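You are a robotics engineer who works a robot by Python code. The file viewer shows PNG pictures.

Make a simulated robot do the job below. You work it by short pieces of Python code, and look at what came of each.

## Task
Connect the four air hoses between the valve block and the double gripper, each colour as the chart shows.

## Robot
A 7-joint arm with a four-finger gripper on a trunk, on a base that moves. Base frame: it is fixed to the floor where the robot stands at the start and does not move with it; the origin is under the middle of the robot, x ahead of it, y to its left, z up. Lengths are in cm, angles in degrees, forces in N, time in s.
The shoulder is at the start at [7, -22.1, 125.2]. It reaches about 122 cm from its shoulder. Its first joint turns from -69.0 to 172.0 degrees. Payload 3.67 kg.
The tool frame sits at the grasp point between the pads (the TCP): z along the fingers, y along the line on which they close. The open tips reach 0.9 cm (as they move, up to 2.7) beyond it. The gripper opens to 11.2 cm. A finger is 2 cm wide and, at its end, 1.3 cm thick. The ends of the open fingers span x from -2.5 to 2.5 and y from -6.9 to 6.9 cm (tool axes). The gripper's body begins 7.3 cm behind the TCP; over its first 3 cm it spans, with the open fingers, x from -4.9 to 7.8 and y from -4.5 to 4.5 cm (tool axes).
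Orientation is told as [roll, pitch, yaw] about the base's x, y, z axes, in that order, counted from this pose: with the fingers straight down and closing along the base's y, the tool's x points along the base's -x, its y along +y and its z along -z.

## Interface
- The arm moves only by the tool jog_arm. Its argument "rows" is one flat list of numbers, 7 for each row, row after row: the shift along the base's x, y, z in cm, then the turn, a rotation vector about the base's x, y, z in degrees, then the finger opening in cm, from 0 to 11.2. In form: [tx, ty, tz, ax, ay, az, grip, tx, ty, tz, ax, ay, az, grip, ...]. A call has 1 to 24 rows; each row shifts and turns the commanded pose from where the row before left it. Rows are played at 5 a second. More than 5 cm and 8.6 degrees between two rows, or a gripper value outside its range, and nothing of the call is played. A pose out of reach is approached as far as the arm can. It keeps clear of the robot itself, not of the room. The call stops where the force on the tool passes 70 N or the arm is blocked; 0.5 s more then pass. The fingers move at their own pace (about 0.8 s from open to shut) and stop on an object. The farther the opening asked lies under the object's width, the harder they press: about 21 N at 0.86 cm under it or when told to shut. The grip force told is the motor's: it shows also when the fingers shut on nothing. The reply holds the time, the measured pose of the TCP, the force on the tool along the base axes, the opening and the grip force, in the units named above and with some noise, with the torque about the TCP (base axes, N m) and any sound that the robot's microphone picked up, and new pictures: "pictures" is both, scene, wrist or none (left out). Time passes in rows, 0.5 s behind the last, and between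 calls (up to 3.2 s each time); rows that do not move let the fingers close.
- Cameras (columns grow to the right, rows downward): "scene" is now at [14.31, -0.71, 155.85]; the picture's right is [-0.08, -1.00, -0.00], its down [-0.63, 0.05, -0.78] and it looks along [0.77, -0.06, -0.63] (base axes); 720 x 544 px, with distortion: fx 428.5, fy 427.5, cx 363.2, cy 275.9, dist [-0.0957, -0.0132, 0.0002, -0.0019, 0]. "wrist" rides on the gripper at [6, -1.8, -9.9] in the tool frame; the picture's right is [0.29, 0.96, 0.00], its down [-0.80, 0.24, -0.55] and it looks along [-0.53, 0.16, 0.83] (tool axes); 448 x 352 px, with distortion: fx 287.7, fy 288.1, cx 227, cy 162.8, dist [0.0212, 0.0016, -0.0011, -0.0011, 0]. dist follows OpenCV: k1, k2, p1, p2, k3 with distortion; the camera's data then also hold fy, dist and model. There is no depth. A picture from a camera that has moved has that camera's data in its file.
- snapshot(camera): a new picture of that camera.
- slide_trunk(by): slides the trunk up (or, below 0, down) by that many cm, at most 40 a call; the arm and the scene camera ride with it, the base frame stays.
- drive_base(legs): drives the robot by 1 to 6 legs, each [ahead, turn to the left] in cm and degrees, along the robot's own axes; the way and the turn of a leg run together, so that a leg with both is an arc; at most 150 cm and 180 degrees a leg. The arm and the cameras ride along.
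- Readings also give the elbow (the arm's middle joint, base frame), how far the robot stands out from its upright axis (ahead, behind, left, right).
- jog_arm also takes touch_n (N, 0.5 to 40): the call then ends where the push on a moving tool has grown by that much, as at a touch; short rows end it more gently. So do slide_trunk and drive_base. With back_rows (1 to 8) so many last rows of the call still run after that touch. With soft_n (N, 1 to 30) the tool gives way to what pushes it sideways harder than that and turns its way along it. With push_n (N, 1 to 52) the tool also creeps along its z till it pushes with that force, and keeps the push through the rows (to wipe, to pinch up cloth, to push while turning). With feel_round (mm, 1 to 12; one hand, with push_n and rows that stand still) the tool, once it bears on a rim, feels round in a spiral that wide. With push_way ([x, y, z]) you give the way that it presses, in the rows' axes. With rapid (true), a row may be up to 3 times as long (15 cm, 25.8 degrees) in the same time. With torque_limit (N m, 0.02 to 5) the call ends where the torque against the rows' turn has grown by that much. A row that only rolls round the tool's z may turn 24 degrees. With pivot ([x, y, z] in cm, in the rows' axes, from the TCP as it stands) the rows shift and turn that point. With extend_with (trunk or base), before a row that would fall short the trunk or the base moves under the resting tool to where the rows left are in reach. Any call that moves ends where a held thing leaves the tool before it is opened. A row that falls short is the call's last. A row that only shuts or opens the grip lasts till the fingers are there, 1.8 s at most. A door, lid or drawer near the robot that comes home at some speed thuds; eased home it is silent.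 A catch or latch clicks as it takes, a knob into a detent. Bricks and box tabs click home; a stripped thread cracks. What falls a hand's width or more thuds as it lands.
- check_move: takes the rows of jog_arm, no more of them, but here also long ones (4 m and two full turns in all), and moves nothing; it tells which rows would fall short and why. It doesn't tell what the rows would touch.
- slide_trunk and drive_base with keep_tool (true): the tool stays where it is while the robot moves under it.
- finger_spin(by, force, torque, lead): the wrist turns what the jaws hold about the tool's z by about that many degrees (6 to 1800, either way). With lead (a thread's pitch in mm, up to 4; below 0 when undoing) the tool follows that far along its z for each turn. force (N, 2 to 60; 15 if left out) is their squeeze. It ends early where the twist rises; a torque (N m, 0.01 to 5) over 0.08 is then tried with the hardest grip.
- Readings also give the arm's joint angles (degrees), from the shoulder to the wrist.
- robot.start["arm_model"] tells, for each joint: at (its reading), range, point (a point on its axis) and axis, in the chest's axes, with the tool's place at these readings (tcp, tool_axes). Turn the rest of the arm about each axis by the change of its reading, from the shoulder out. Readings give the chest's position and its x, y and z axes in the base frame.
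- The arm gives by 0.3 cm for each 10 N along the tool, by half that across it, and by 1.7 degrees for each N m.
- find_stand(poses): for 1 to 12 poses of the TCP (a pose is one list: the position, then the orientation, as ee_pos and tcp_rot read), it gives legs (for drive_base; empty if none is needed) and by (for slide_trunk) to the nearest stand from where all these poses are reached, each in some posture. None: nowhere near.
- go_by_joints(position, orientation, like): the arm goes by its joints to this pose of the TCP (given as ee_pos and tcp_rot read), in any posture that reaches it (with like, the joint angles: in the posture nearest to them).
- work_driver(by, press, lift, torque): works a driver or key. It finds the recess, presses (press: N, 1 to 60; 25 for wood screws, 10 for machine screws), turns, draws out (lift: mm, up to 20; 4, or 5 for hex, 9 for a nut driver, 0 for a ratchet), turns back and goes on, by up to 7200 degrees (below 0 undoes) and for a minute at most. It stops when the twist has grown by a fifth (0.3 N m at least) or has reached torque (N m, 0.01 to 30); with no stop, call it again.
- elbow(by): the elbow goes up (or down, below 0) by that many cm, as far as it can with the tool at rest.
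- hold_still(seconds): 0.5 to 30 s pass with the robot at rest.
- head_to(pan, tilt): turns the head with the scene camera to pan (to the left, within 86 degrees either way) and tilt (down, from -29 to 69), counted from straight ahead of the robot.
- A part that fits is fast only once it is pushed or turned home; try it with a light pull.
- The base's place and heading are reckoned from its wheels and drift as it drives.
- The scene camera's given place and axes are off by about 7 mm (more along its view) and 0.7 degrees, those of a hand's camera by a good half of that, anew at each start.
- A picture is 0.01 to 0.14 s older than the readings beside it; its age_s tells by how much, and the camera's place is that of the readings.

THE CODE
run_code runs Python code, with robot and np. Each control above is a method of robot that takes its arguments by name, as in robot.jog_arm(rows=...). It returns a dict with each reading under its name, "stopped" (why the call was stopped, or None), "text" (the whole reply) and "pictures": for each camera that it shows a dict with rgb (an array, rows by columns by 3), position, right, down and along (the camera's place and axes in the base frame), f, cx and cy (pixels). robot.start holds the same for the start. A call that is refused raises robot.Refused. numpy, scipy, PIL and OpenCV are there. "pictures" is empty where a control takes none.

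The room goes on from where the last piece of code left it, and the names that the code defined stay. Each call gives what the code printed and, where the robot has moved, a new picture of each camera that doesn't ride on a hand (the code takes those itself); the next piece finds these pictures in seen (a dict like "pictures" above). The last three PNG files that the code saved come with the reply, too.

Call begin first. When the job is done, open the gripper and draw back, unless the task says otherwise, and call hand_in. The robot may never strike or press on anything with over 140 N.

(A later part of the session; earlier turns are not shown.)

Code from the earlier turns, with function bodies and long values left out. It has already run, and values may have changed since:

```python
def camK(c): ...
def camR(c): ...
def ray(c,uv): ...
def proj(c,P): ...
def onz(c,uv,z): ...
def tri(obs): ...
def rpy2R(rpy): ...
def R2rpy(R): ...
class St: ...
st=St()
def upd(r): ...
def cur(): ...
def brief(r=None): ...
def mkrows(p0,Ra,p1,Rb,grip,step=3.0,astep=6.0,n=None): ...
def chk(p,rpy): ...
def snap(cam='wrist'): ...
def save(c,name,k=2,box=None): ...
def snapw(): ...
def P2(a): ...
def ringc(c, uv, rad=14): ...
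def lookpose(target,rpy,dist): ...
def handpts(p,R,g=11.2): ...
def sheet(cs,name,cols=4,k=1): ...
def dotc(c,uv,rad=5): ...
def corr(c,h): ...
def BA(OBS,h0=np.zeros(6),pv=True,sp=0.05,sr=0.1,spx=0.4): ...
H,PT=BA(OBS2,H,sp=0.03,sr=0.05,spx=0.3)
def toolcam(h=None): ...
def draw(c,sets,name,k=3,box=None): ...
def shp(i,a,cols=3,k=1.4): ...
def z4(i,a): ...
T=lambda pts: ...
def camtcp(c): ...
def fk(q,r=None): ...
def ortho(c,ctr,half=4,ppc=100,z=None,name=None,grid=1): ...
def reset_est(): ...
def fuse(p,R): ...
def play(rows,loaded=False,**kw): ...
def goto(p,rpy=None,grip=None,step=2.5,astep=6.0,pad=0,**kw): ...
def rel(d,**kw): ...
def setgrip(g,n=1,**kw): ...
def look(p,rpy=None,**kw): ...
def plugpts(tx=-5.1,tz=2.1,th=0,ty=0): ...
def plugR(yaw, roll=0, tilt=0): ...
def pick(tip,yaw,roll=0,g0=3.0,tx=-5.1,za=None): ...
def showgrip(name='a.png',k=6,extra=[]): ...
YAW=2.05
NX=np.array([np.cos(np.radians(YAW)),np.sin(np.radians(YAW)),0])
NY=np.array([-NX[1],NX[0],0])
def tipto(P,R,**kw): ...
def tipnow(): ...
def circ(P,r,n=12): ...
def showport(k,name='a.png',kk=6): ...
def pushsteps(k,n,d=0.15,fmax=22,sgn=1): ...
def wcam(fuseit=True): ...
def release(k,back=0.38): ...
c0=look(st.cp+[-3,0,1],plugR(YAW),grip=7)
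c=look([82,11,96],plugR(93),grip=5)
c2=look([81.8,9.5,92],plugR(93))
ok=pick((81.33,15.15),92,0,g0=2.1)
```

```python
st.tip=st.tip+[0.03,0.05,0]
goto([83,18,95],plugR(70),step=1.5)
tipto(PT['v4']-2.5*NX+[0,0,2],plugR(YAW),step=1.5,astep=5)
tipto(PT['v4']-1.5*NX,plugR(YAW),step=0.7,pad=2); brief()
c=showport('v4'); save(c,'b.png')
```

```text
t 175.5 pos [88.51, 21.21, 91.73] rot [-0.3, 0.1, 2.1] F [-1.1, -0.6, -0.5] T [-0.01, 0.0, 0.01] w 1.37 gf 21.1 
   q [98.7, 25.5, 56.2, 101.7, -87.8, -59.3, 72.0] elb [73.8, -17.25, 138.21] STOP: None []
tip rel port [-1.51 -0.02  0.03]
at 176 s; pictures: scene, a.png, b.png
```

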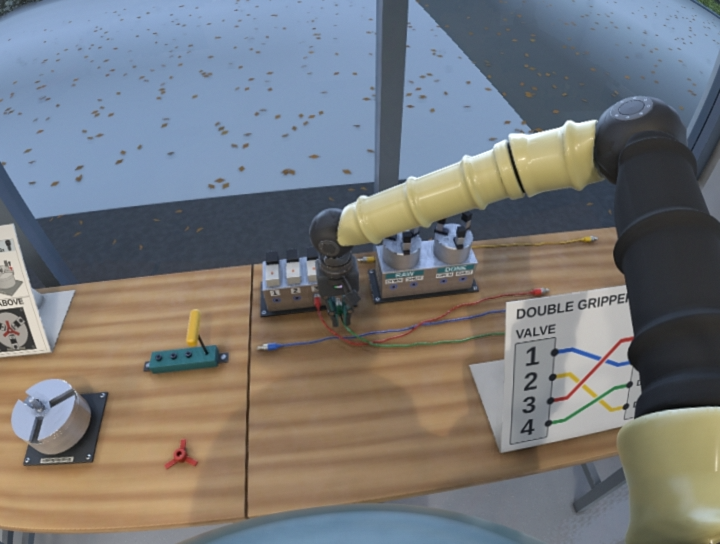

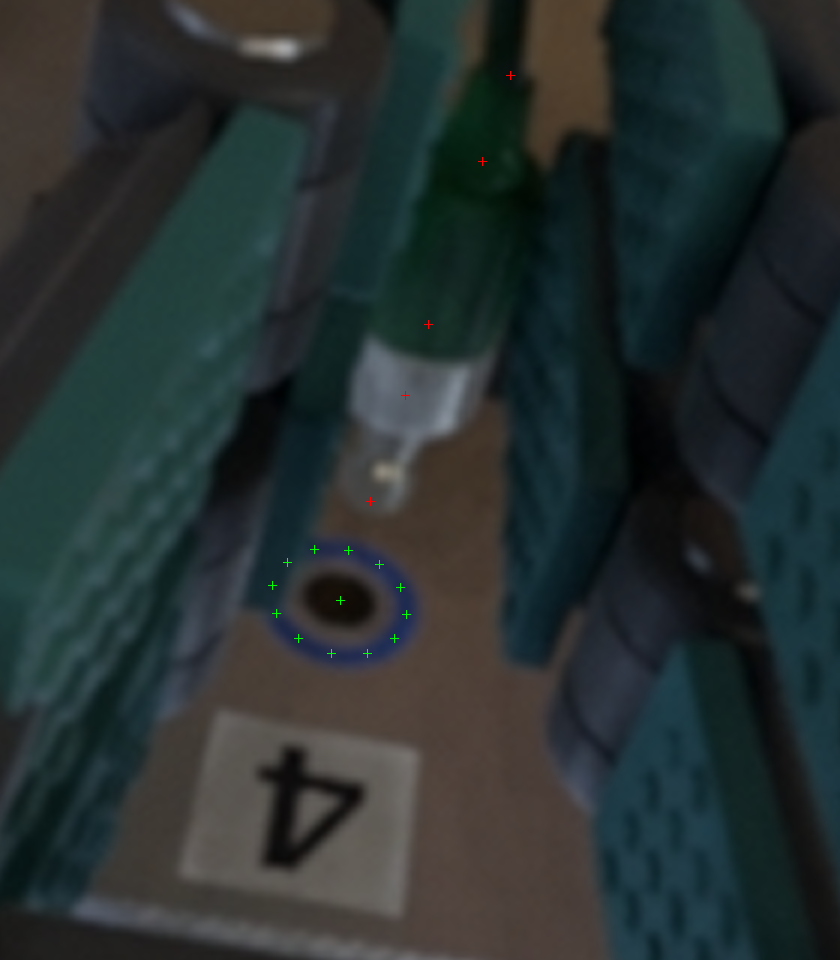

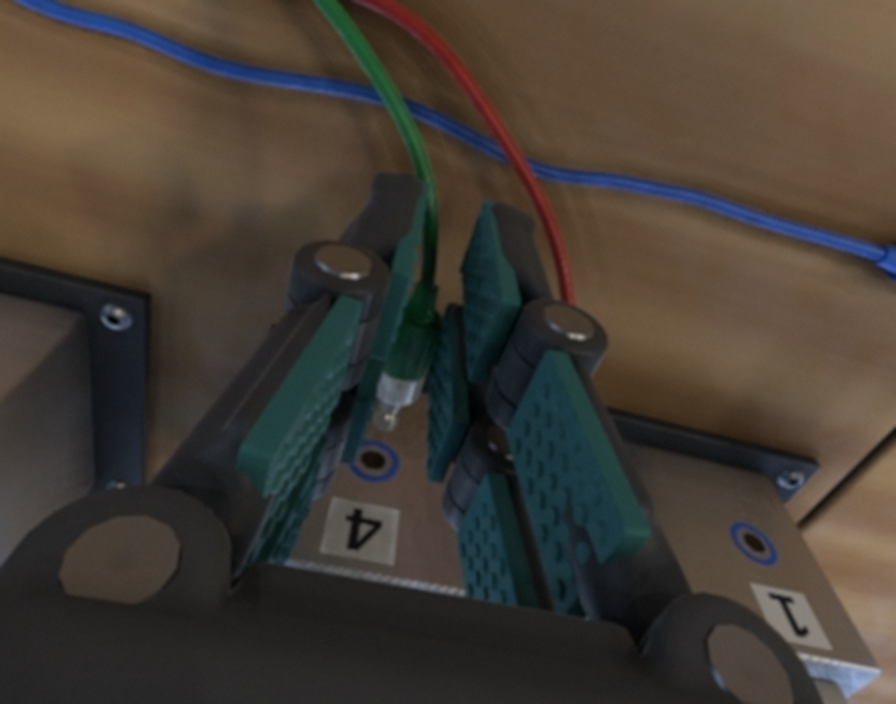

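```python
def depth(k):
    p,R=cur(); return (p+R@st.tip-PT[k])@NX
def enter(k,R):
    tipto(PT[k]-0.4*NX,R,step=0.5,pad=1)
    o=tipto(PT[k]+0.8*NX,R,step=0.12,touch_n=4,loaded=True); d=depth(k); print('entered to %.2f'%d,o['force']); return d
def seat(k):
    snapped=False
    for i in range(16):
        o=pushsteps(k,1,fmax=99); F=np.array(o['force'])
        if 'snap' in o['text'] or 'click' in o['text']: snapped=True
        if o['stopped'] or (snapped and -F@NX>14) or -F@NX>24 or np.linalg.norm(F-(F@NX)*NX)>9: break
    print('snapped',snapped); return snapped
def pulltest(k):
    F=np.array(st.r['force'])@NX; n=max(1,int(round(-F*0.04/0.2)))
    play([list(F*0.04/n*NX)+[0,0,0,0]]*n+[[0,0,0,0,0,0,0]]*2,loaded=True); d0=depth(k)
    for i in range(5):
        o=pushsteps(k,1,d=0.12,fmax=99,sgn=-1); F=np.array(o['force'])@NX
        if F>6: break
    print('pull %.1f N, depth %.2f -> %.2f'%(F,d0,depth(k))); return F
st.tip[1]=0.08
d=enter('v4',plugR(YAW))
if d>0.3 and seat('v4'): Fp=pulltest('v4')
c=showport('v4')
```

```text
STOPPED stopped in row 8: the force on the tool changed by as much as was asked; the commanded pose now lies on the row's line, as far along as the tool got
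entered to 0.23 [0.3, 1.9, 0.6]
tip rel port [0.26 0.03 0.01]
at 179 s; pictures: scene, a.png
```

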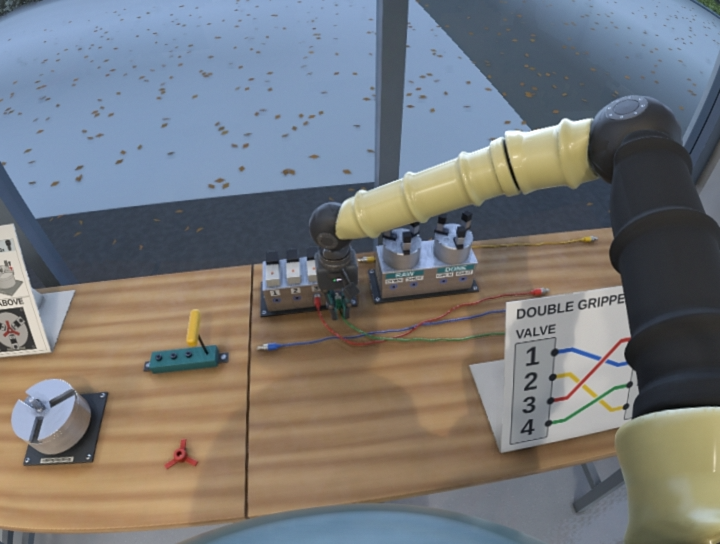

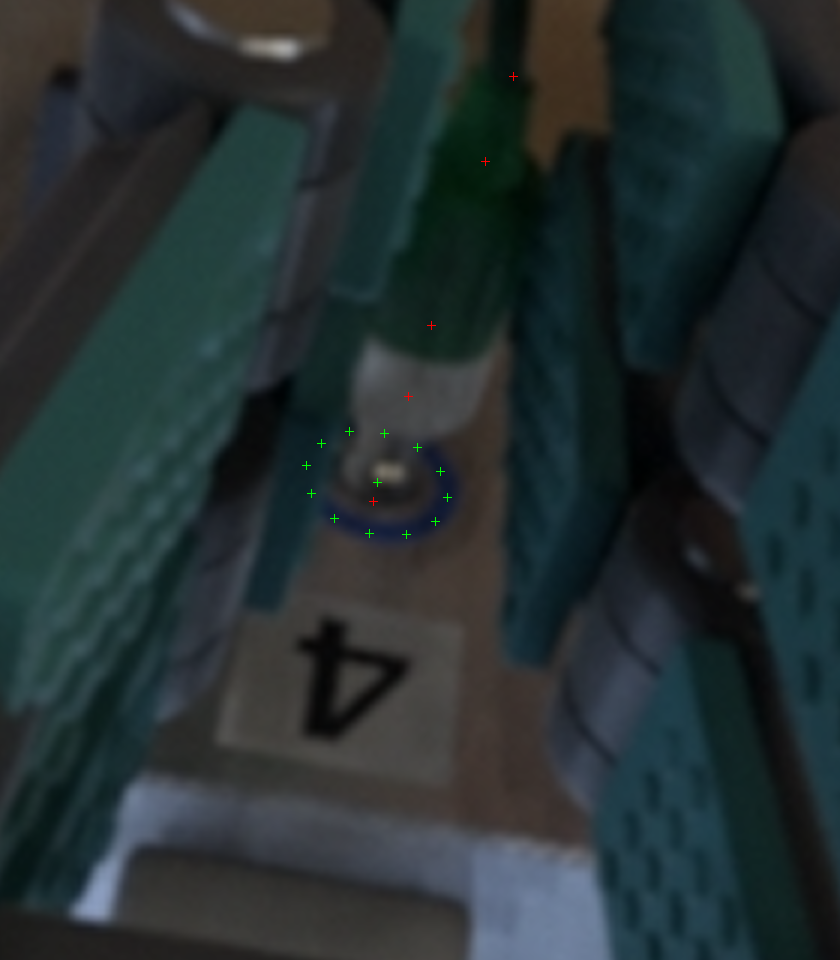

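```python
def seat(k,fmax=24):
    snapped=False
    for i in range(18):
        F=np.array(st.r.get('mean force',st.r['force'])); Fl=F-(F@NX)*NX
        cor=np.clip(0.015*np.sign(Fl)*np.clip(np.abs(Fl)-0.7,0,None),-0.05,0.05)
        o=play([list(0.15*NX+cor)+[0,0,0,st.grip]]+[[0,0,0,0,0,0,st.grip]]*2,loaded=True)
        F=np.array(o['force']); print('  meas %.2f'%depth(k),'F',np.array([F@NX,F@NY,F[2]]).round(1),'T',o['ft_torque'])
        if 'snap' in o['text'] or 'click' in o['text']: snapped=True
        if o['stopped'] or (snapped and -F@NX>14) or -F@NX>fmax or np.linalg.norm(F-(F@NX)*NX)>9: break
        if -F@NX>9 and depth(k)<0.5: print('blocked early'); break
    print('snapped',snapped); return snapped
if seat('v4'): Fp=pulltest('v4')
c=showport('v4')
```

```text
meas 0.37 F [-0.8  2.7  1. ] T [0.06, -0.02, 0.1]
  meas 0.37 F [-2.1  1.6  1. ] T [0.02, 0.02, 0.11]
  meas 0.38 F [-4.6  2.3  1.3] T [0.09, 0.06, 0.13]
  meas 0.57 F [-4.4  1.   0. ] T [0.03, 0.02, 0.06]
  meas 0.78 F [-4.2 -0.   1.1] T [0.01, 0.01, 0.02]
  meas 0.72 F [-7.1  0.8  0.7] T [0.04, 0.05, 0.08]
  meas 0.91 F [-8.7  0.3  2. ] T [0.01, 0.1, 0.02]
  meas 0.94 F [-10.6  -0.6   1.8] T [0.03, 0.17, 0.01]
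  meas 1.02 F [-14.5  -0.7   2.6] T [-0.01, 0.23, 0.0]
DEVIATION [-0.63 -0.09  0.21]
  meas 1.10 F [-15.7   1.2   1.4] T [-0.02, 0.28, 0.03]
  >> heard: snap
  meas 1.50 F [-11.6   1.2   1.5] T [-0.04, 0.15, 0.04]
DEVIATION [-0.75 -0.01 -0.03]
  meas 1.28 F [-13.   -0.    2.2] T [0.01, 0.23, 0.02]
DEVIATION [-0.89 -0.02 -0.04]
  meas 1.29 F [-16.8  -0.1  -0.6] T [-0.04, 0.32, -0.03]
snapped True
cmd 1.42 meas 1.29 F [ 2.16  1.52 -2.5 ] T [0.04, 0.09, 0.06] w 1.37
cmd 1.30 meas 1.28 F [ 4.26  1.55 -3.2 ] T [0.02, 0.03, 0.04] w 1.37
cmd 1.18 meas 1.29 F [ 7.71  0.22 -2.6 ] T [0.04, -0.01, 0.06] w 1.37
pull 7.7 N, depth 1.29 -> 1.29
tip rel port [1.18 0.07 0.16]
at 191 s; pictures: scene, a.png
```

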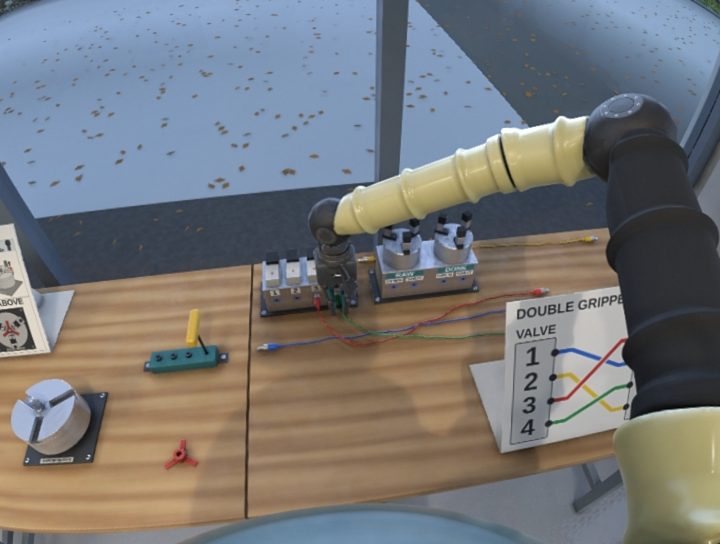

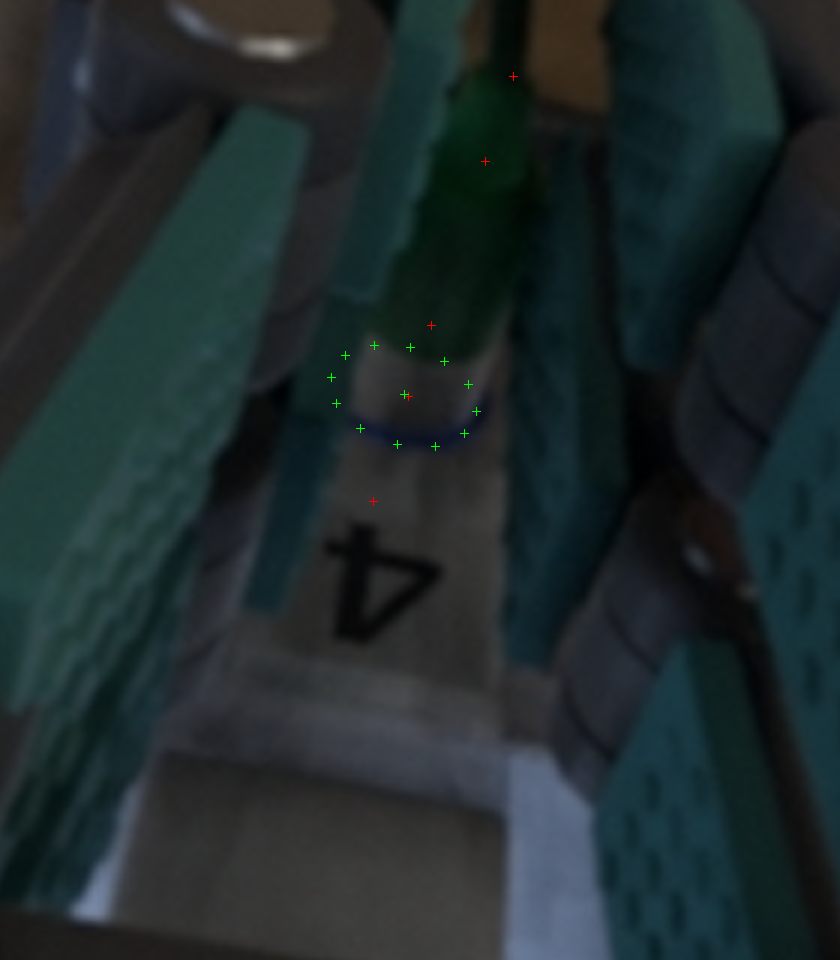

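```python
release('v4',0.04*Fp)
c0=look(st.cp+[-3,0,1],plugR(YAW),grip=7); save(c0,'c.png')
goto([84,30,99],plugR(60))
c=look([84.7,37,93],plugR(93),grip=3.4); c2=look([84.7,35,90.5],plugR(93)); brief()
sheet([ortho(c,(84.7,37.5)),ortho(c2,(84.7,37.5))],'a.png',2)
```

```text
F before release [0.5, 1.8, -1.3]
t 194.2 pos [90.91, 21.39, 96.87] rot [-0.1, 0.2, 2.2] F [0.0, -0.5, 0.2] T [-0.01, 0.0, 0.02] w 2.6 gf 0.0 
   q [101.9, 25.6, 57.7, 99.9, -82.9, -61.9, 68.1] elb [73.24, -17.28, 141.57] STOP: None []
t 201.1 pos [84.76, 34.97, 90.31] rot [0.0, 0.0, 93.0] F [-0.4, 0.1, -0.5] T [0.0, -0.01, -0.02] w 3.45 gf 0.1 
   q [94.8, 13.3, 60.2, 98.1, -89.1, -60.9, -8.8] elb [76.9, -6.55, 135.69] STOP: None []
at 201 s; pictures: scene, c.png, a.png
```

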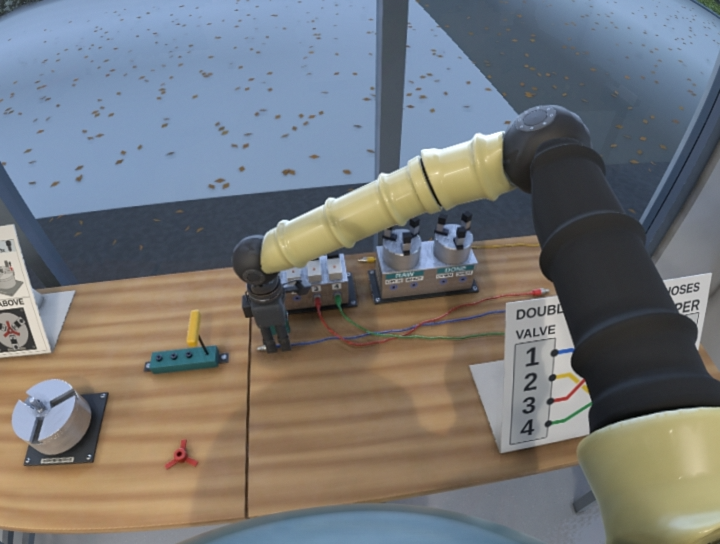

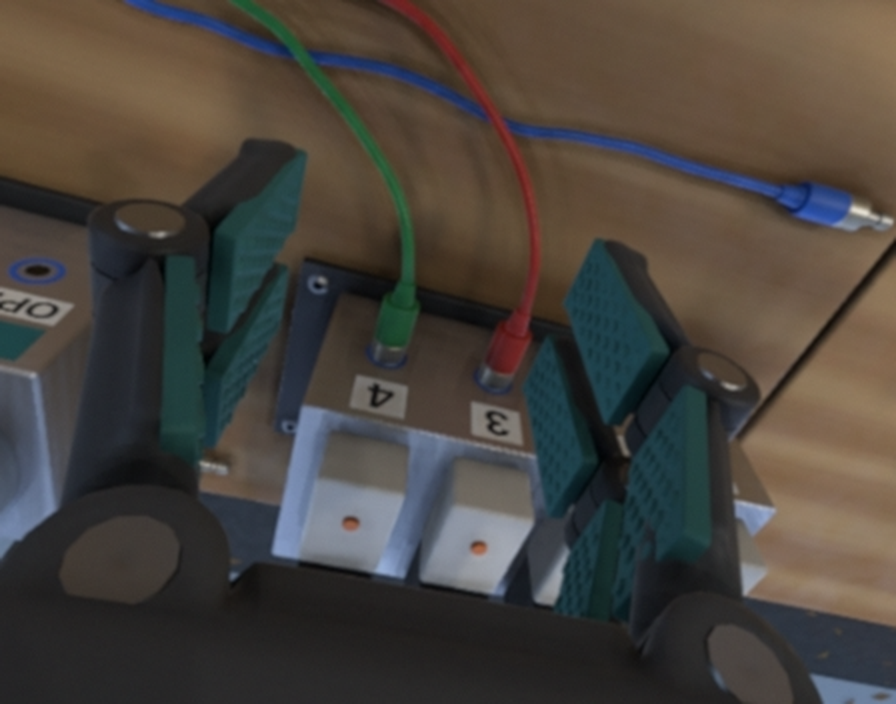

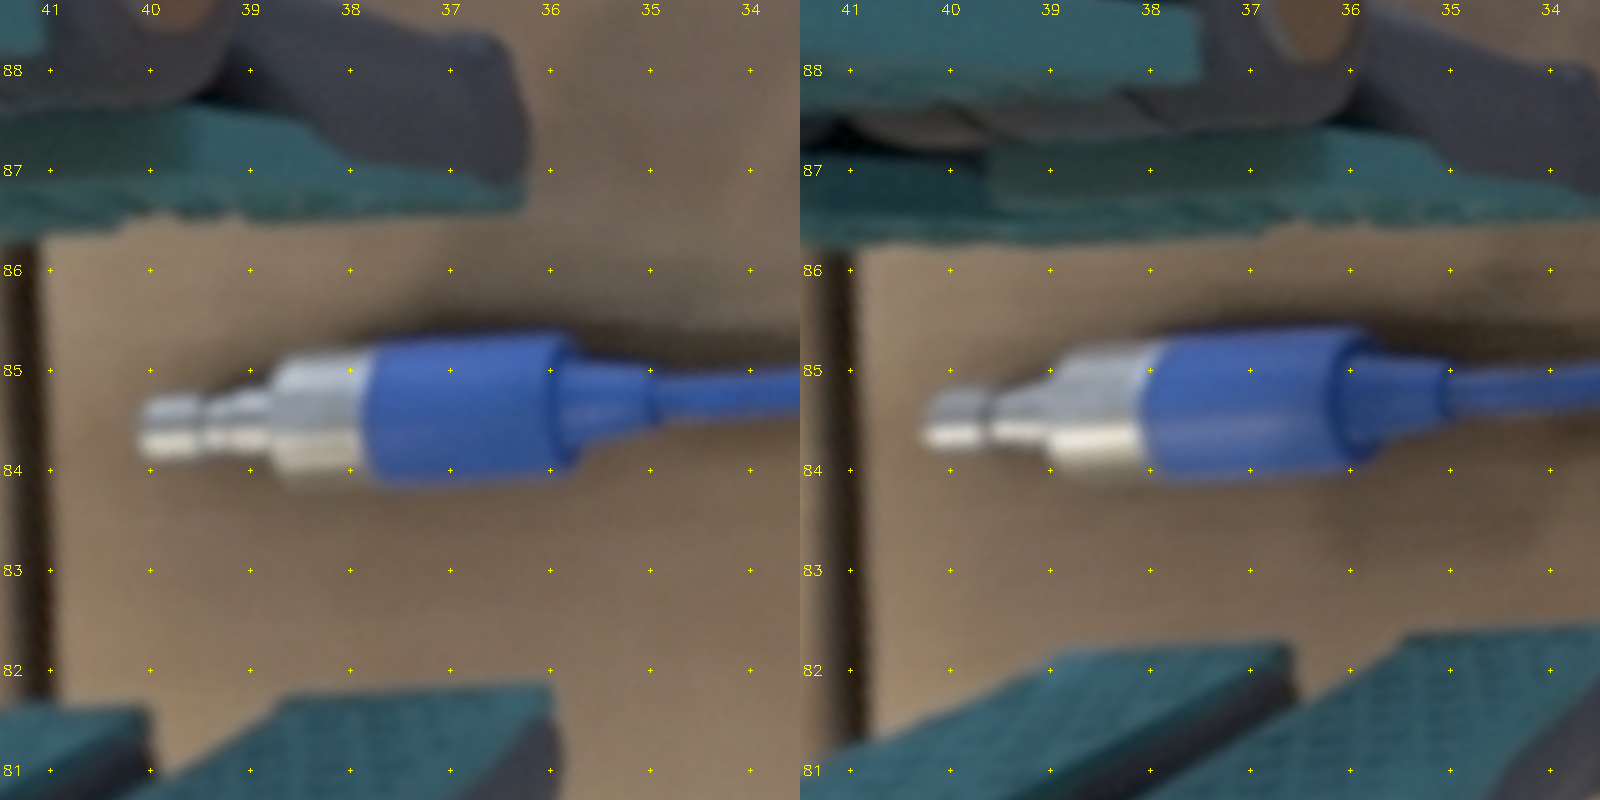

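```python
ok=pick((84.45,40.12),93.3,0,g0=3.0)
assert ok
rel([0,0,3],step=1,pad=1); st.tip=st.tip+[0.03,0.05,0]
tipto(PT['v1']-2.5*NX+[0,0,0.5],plugR(YAW),step=1.5,astep=5)
tipto(PT['v1']-1.5*NX,plugR(YAW),step=0.7,pad=2); brief()
c=showport('v1'); save(c,'b.png')
```

```text
t 203.4 pos [84.83, 35.01, 87.71] rot [0.0, 0.0, 93.0] F [0.9, 0.3, -1.4] T [0.02, 0.0, 0.01] w 2.96 gf 0.1 
   q [93.6, 12.6, 59.2, 96.8, -89.8, -59.8, -9.0] elb [77.11, -5.95, 134.33] STOP: None []
t 204.7 pos [84.8, 34.98, 87.68] rot [0.2, -0.1, 93.4] F [-0.6, -1.3, 0.1] T [-0.01, 0.01, -0.01] w 1.42 gf 20.6 
   q [93.6, 12.7, 59.2, 96.9, -89.8, -59.7, -9.3] elb [77.11, -5.95, 134.33] STOP: None []
t 210.9 pos [88.05, 35.17, 91.73] rot [0.2, 0.1, 2.4] F [0.3, -0.5, 0.0] T [0.0, -0.01, 0.0] w 1.42 gf 20.6 
   q [96.0, 12.5, 59.8, 93.9, -85.3, -60.6, 77.2] elb [76.82, -5.62, 137.01] STOP: None []
tip rel port [-1.49  0.01  0.02]
at 211 s; pictures: scene, a.png, b.png
```

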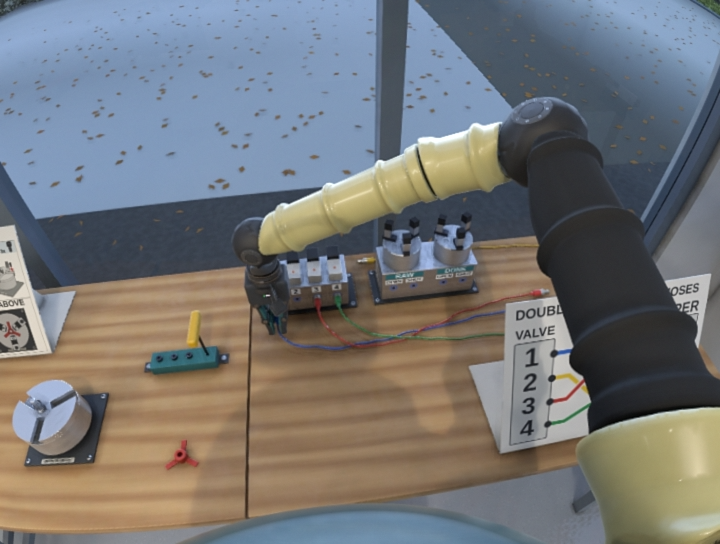

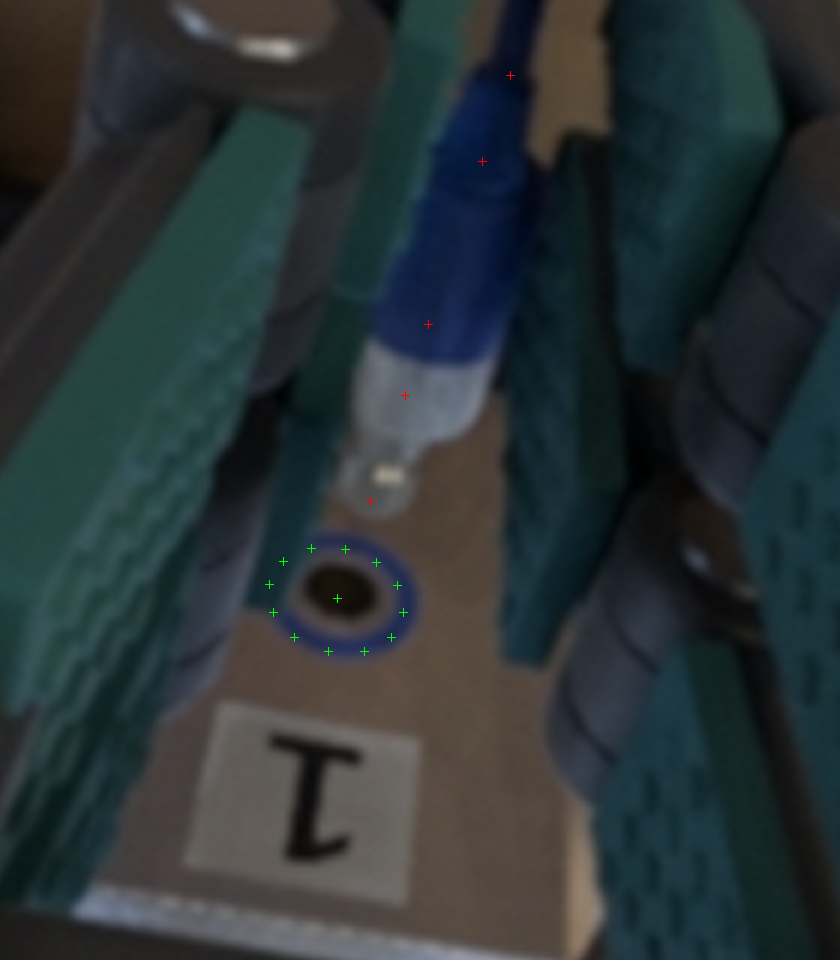

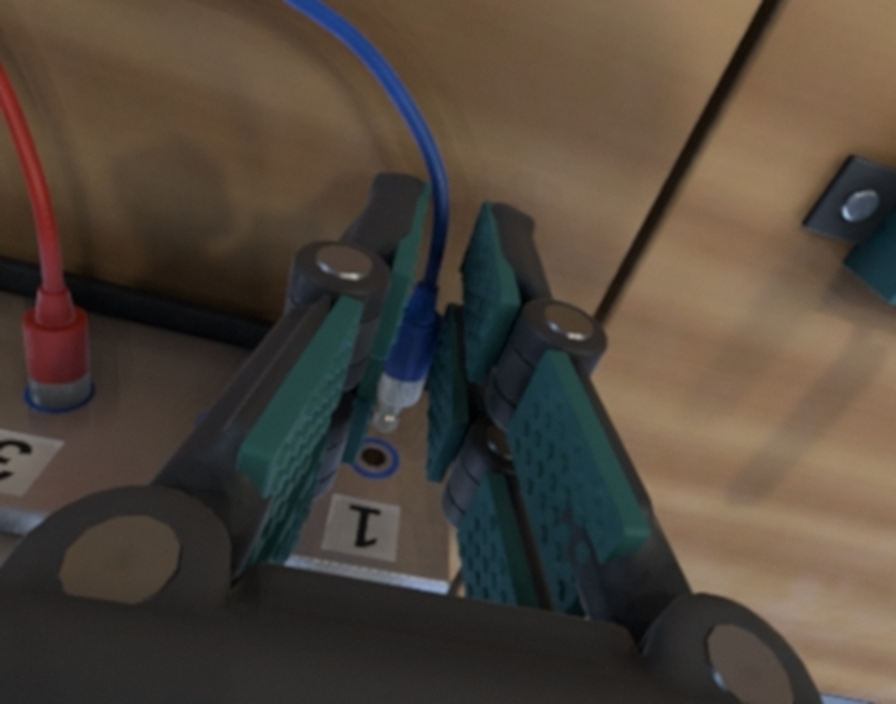

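```python
st.tip[2]-=0.07
d=enter('v1',plugR(YAW))
c=showport('v1','b.png')
if d>0.12 and seat('v1'): Fp=pulltest('v1')
c=showport('v1')
```

```text
STOPPED stopped in row 9: the force on the tool changed by as much as was asked; the commanded pose now lies on the row's line, as far along as the tool got
entered to 0.34 [0.0, 2.2, -0.2]
tip rel port [0.35 0.   0.06]
  meas 0.41 F [-2.1  2.   0.6] T [0.01, 0.0, 0.09]
  meas 0.41 F [-4.   0.8  0.1] T [0.0, 0.02, 0.09]
  meas 0.63 F [-5.4 -0.6  0.7] T [0.0, 0.04, -0.01]
  meas 0.82 F [-3.3  1.  -1.9] T [0.0, 0.2, 0.11]
  meas 0.90 F [-4.9  0.6  0.4] T [-0.03, 0.11, 0.0]
  meas 1.04 F [-8.3  1.2  0.8] T [0.04, 0.14, 0.05]
  meas 1.08 F [-9.6 -1.7  1. ] T [-0.03, 0.17, -0.04]
  meas 1.14 F [-12.1  -1.3   1.9] T [-0.06, 0.14, -0.05]
  meas 1.16 F [-15.2  -1.   -0.8] T [-0.01, 0.32, 0.0]
  meas 1.44 F [-11.    0.2  -0.5] T [-0.03, 0.23, 0.03]
  >> heard: snap
  meas 1.66 F [-12.9  -0.8  -0.1] T [-0.04, 0.25, 0.02]
  meas 1.67 F [-14.9   0.2   0.7] T [-0.02, 0.26, 0.0]
snapped True
cmd 1.43 meas 1.67 F [1.7  0.04 0.5 ] T [0.01, -0.03, -0.01] w 1.42
cmd 1.31 meas 1.67 F [ 5.22  0.41 -1.1 ] T [0.01, -0.05, 0.04] w 1.42
cmd 1.19 meas 1.55 F [10.97  1.71 -2.6 ] T [0.04, -0.13, 0.1] w 1.42
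pull 11.0 N, depth 1.66 -> 1.55
tip rel port [1.19 0.04 0.08]
at 227 s; pictures: scene, b.png, a.png
```

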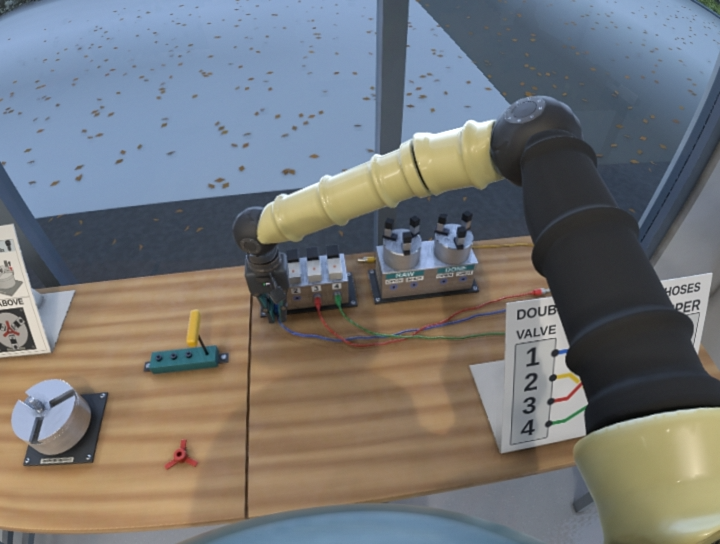

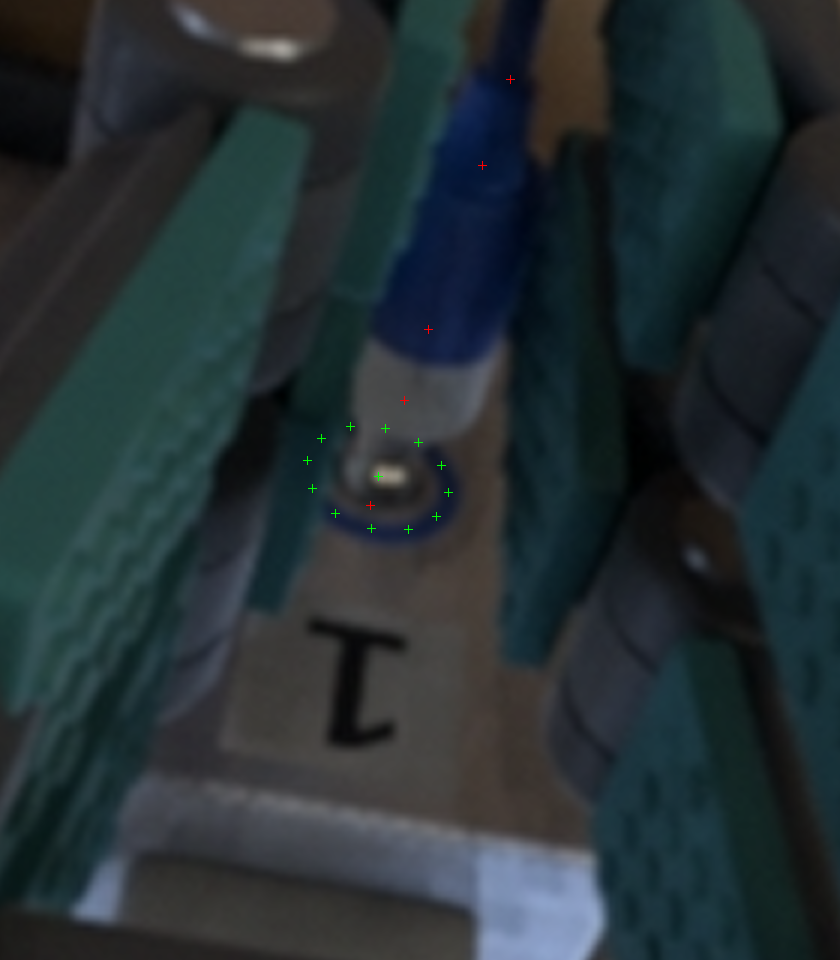

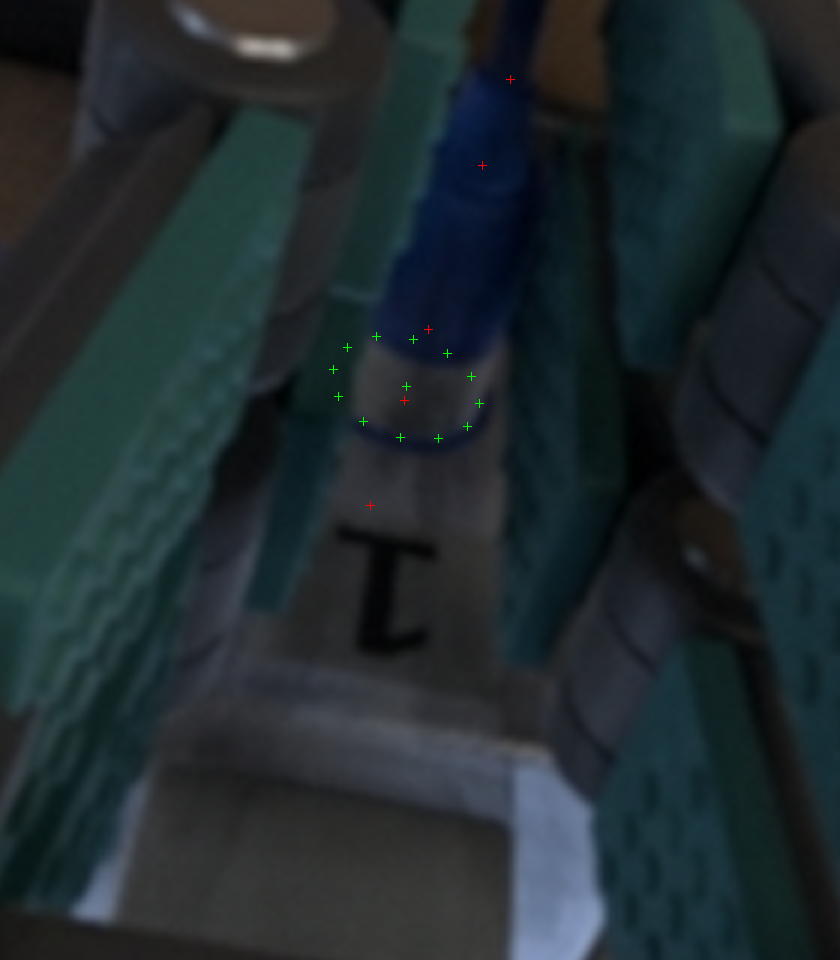

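```python
release('v1',0.033*Fp)
goto([86,25,108],plugR(0),grip=11.2)
ca=look([86,2,112],plugR(-70)); brief()
cb=look([87,-12,108],plugR(-80)); brief()
sheet([ca,cb],'b.png',2,2)
ortho(cb,(88,-20),22,24,name='a.png',grid=4);
```

```text
F before release [0.3, 1.3, -2.0]
t 230.2 pos [90.6, 35.11, 96.58] rot [0.1, 0.0, 1.9] F [0.1, -0.2, -0.4] T [0.0, -0.02, -0.02] w 2.52 gf 0.0 
   q [99.4, 12.7, 61.4, 92.3, -80.9, -63.4, 74.2] elb [76.42, -5.94, 139.83] STOP: None []
t 235.0 pos [86.08, 1.98, 111.92] rot [0.1, -0.1, -69.8] F [0.9, -0.7, 0.3] T [-0.04, -0.01, -0.01] w 11.21 gf 0.1 
   q [121.4, 47.7, 51.7, 114.2, -76.1, -69.4, 127.7] elb [58.73, -34.57, 150.08] STOP: None []
t 237.8 pos [86.99, -11.84, 108.01] rot [-0.3, 0.1, -80.2] F [0.0, 0.3, -0.3] T [0.0, -0.02, -0.01] w 11.21 gf 0.0 
   q [121.2, 58.9, 46.8, 110.3, -80.1, -70.4, 124.9] elb [52.29, -41.4, 145.74] STOP: None []
at 238 s; pictures: scene, b.png, a.png
```

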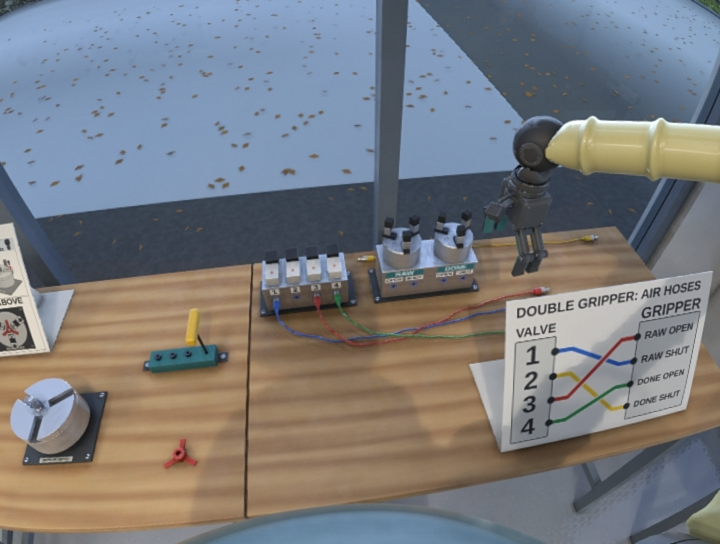

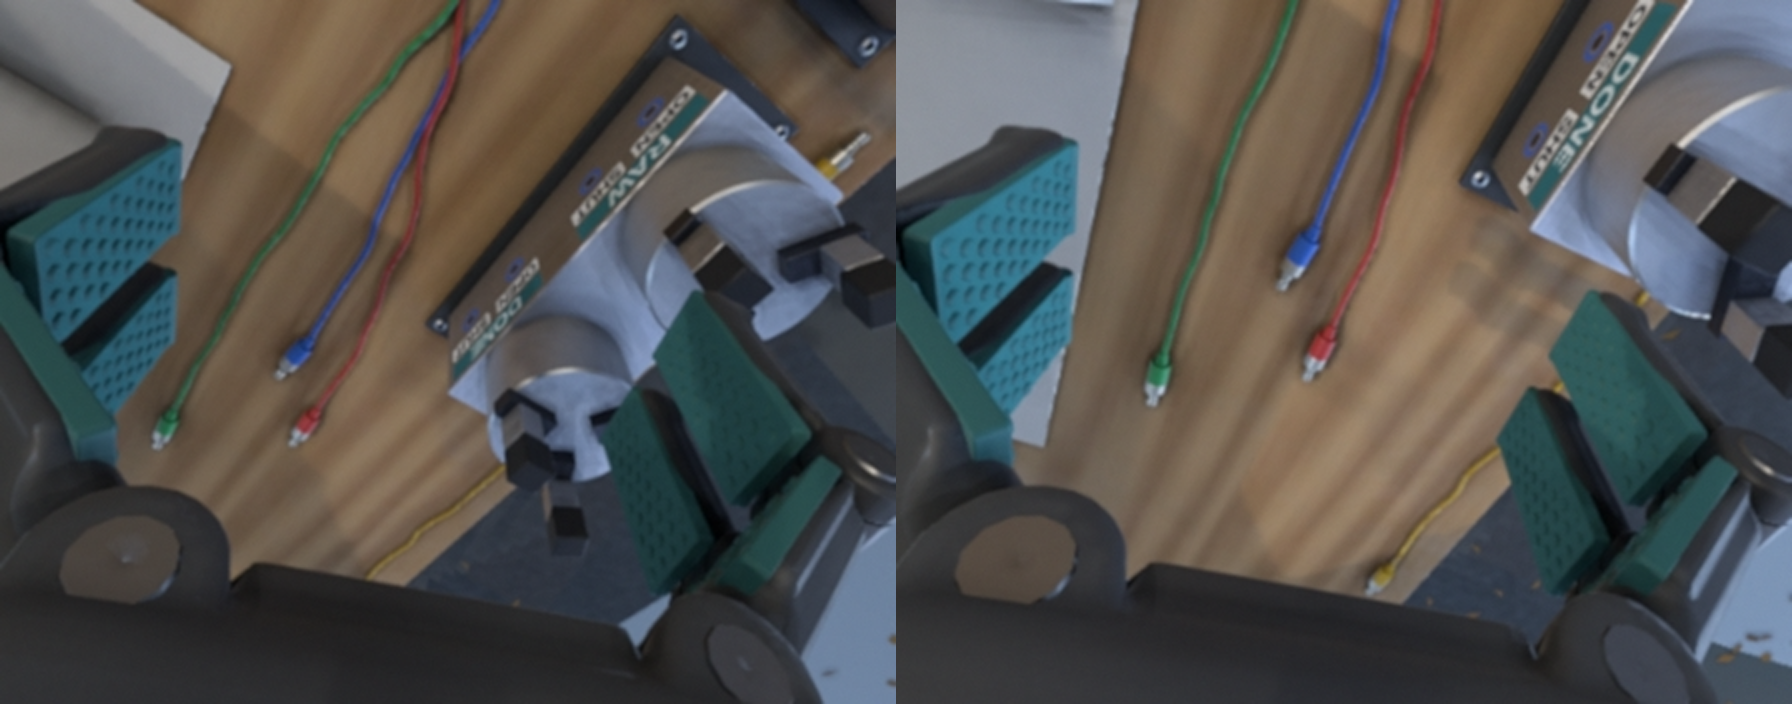

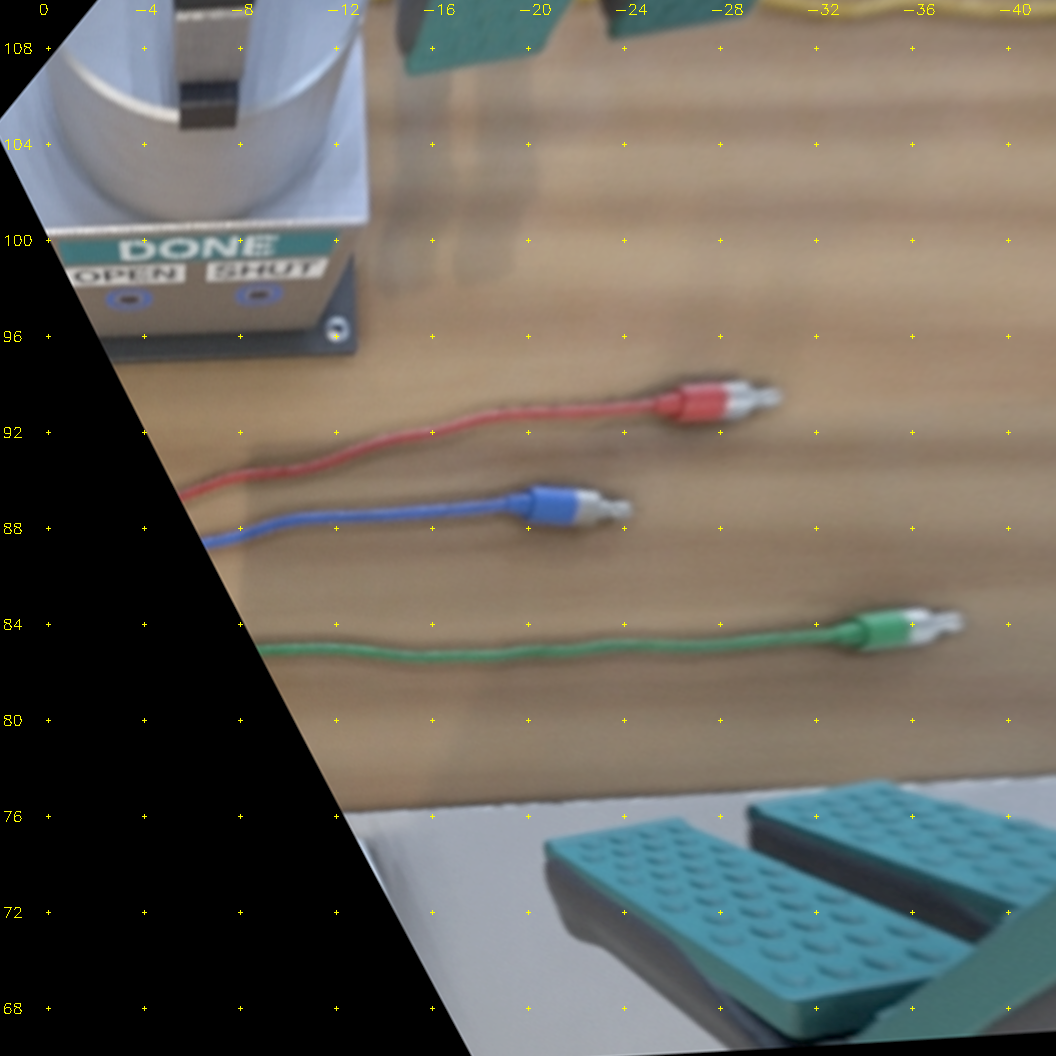

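```python
def clear(q=None):
    p,R,pts=fk(q if q is not None else st.r['joint angles']); sh,el,wr=pts[1],pts[3],pts[5]
    ys=np.linspace(-6,-49,30); ch=np.array([[56.4+16.3*t+0.036*(-6-y),y,85.2+25*t] for y in ys for t in np.linspace(0,1,12)])
    def seg(a,b,r0,r1):
        t=np.linspace(0,1,40); P=a+(b-a)*t[:,None]; return (np.linalg.norm(P[:,None]-ch[None],axis=2).min(1)-(r0+(r1-r0)*t)).min()
    hp=[p+R@np.array(v) for v in [[x,y,z] for x in(-2.8,2.8) for y in(-4.5,4.5) for z in(-7,-13)]+[[9,-2,-11],[-4.9,0,-11]]]
    return dict(upper=round(seg(sh,el,7,7),1),fore=round(seg(el,wr,6,4.5),1),wrist=round(seg(wr,wr,5,5),1),hand=round(min(np.linalg.norm(ch-h,axis=1).min() for h in hp),1))
print(clear())
o=upd(robot.elbow(by=12)); brief(); print(clear())
c=look([92,-23,100],plugR(-87),grip=5); brief(); print(clear())
c=look([93.2,-26,94],plugR(-87)); brief(); print(clear())
sheet([ortho(c,(93.3,-28))],'a.png',1); save(c,'b.png')
```

```text
{'upper': np.float64(34.6), 'fore': np.float64(19.3), 'wrist': np.float64(19.5), 'hand': np.float64(10.6)}
t 239.4 pos [87.03, -11.93, 107.94] rot [-0.2, 0.2, -80.3] F [-0.7, -0.7, -0.1] T [-0.02, -0.03, 0.02] w 11.21 gf 0.0 
   q [136.6, 44.8, 21.3, 110.4, -65.7, -52.9, 118.9] elb [54.34, -33.62, 158.04] STOP: None []
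{'upper': np.float64(41.4), 'fore': np.float64(19.9), 'wrist': np.float64(19.4), 'hand': np.float64(10.4)}
t 241.3 pos [91.96, -22.99, 100.14] rot [-0.1, 0.1, -87.0] F [-0.5, 1.6, 0.0] T [-0.01, 0.0, 0.0] w 4.99 gf 0.1 
   q [127.7, 48.3, 19.3, 97.2, -64.4, -50.1, 111.7] elb [56.08, -36.16, 152.03] STOP: None []
{'upper': np.float64(37.5), 'fore': np.float64(16.4), 'wrist': np.float64(17.2), 'hand': np.float64(14.3)}
t 242.5 pos [93.14, -25.81, 94.03] rot [-0.1, 0.1, -87.0] F [-0.4, 0.3, -0.8] T [0.01, 0.01, 0.01] w 4.99 gf 0.0 
   q [120.5, 48.5, 20.5, 91.6, -64.0, -46.9, 108.0] elb [58.46, -36.01, 147.8] STOP: None []
{'upper': np.float64(33.7), 'fore': np.float64(12.8), 'wrist': np.float64(15.6), 'hand': np.float64(15.5)}
at 242 s; pictures: scene, a.png, b.png
```

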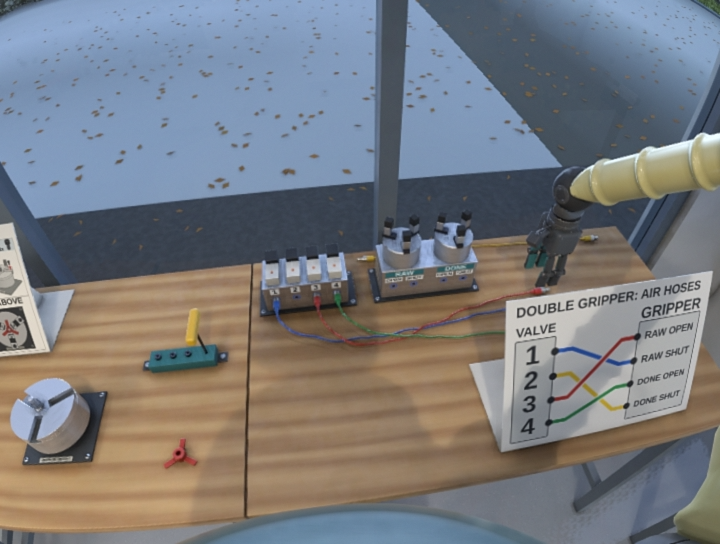

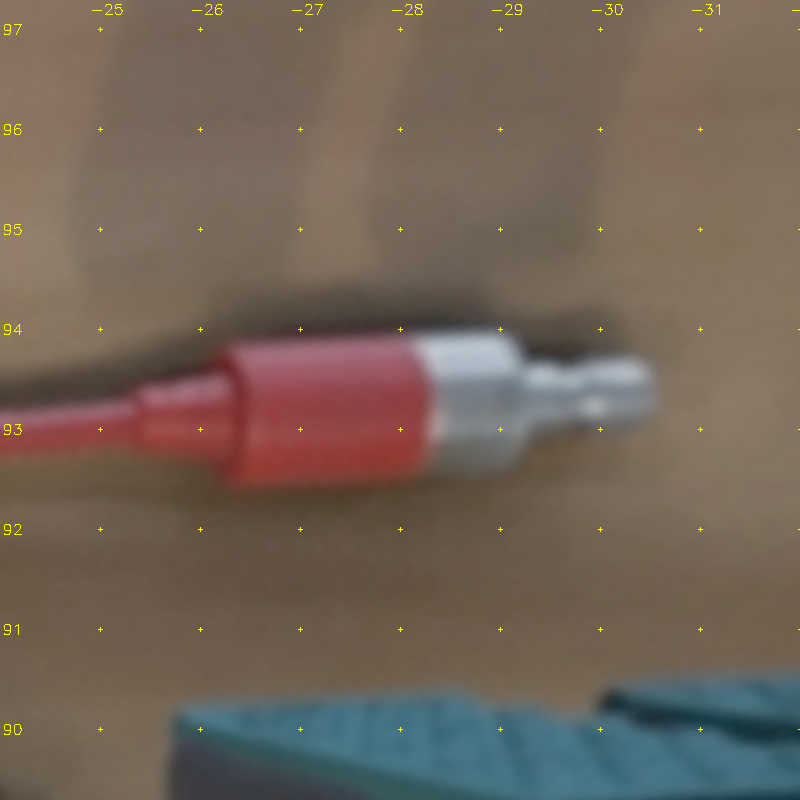

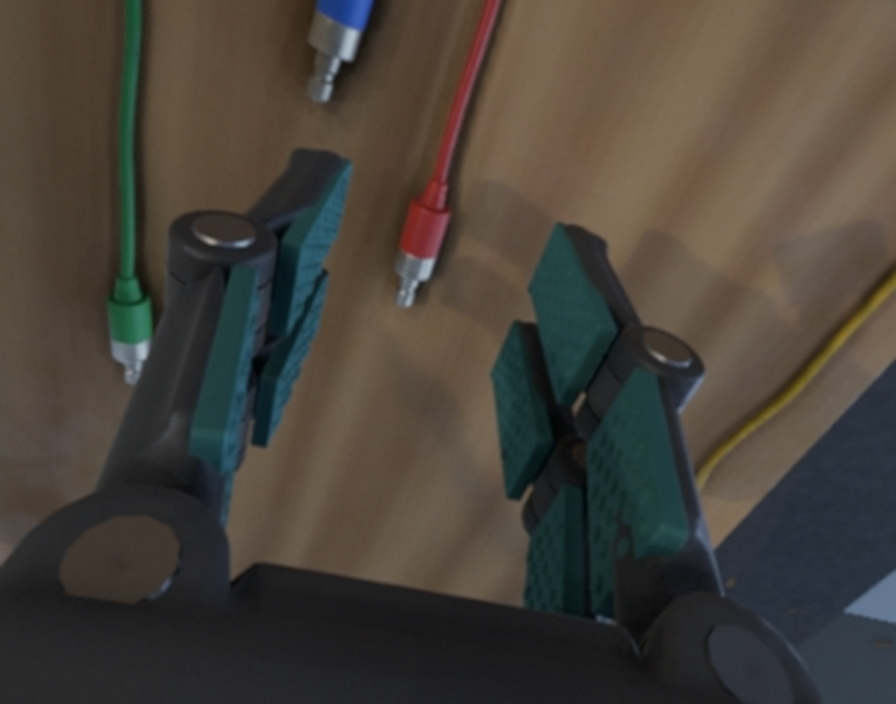

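```python
ok=pick((93.38,-30.52),-86.4,0,g0=3.0,tx=-5.3); print(clear())
assert ok
rel([0,0,3],step=1,pad=2); st.tip=st.tip+[0.03,0.05,0]; showgrip('a.png')
goto([90,-20,97],plugR(-78),step=1.5); print(clear())
goto([85,-8,98],plugR(-55),step=1.5); brief(); print(clear())
```

```text
t 244.9 pos [93.18, -25.3, 87.9] rot [0.2, 0.2, -86.4] F [0.8, 0.0, 0.1] T [-0.01, 0.0, -0.01] w 3.01 gf 0.0 
   q [113.9, 46.7, 21.4, 89.5, -65.0, -41.9, 108.7] elb [60.91, -34.62, 144.62] STOP: None []
t 246.6 pos [93.17, -25.25, 87.89] rot [0.1, -0.1, -86.4] F [0.3, 0.8, -0.2] T [0.0, -0.02, 0.03] w 1.41 gf 21.0 
   q [114.0, 47.0, 21.8, 89.7, -65.6, -42.6, 109.1] elb [60.86, -34.78, 144.62] STOP: None []
{'upper': np.float64(29.6), 'fore': np.float64(9.2), 'wrist': np.float64(14.7), 'hand': np.float64(17.7)}
{'upper': np.float64(36.4), 'fore': np.float64(13.5), 'wrist': np.float64(14.2), 'hand': np.float64(12.1)}
t 251.9 pos [85.04, -8.07, 98.09] rot [0.1, 0.1, -55.1] F [-0.3, 0.0, -0.9] T [0.01, -0.03, -0.02] w 1.41 gf 20.9 
   q [126.5, 41.9, 22.6, 112.5, -74.7, -44.5, 104.0] elb [60.05, -31.43, 153.82] STOP: None []
{'upper': np.float64(37.3), 'fore': np.float64(11.3), 'wrist': np.float64(10.8), 'hand': np.float64(7.0)}
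at 252 s; pictures: scene, a.png
```

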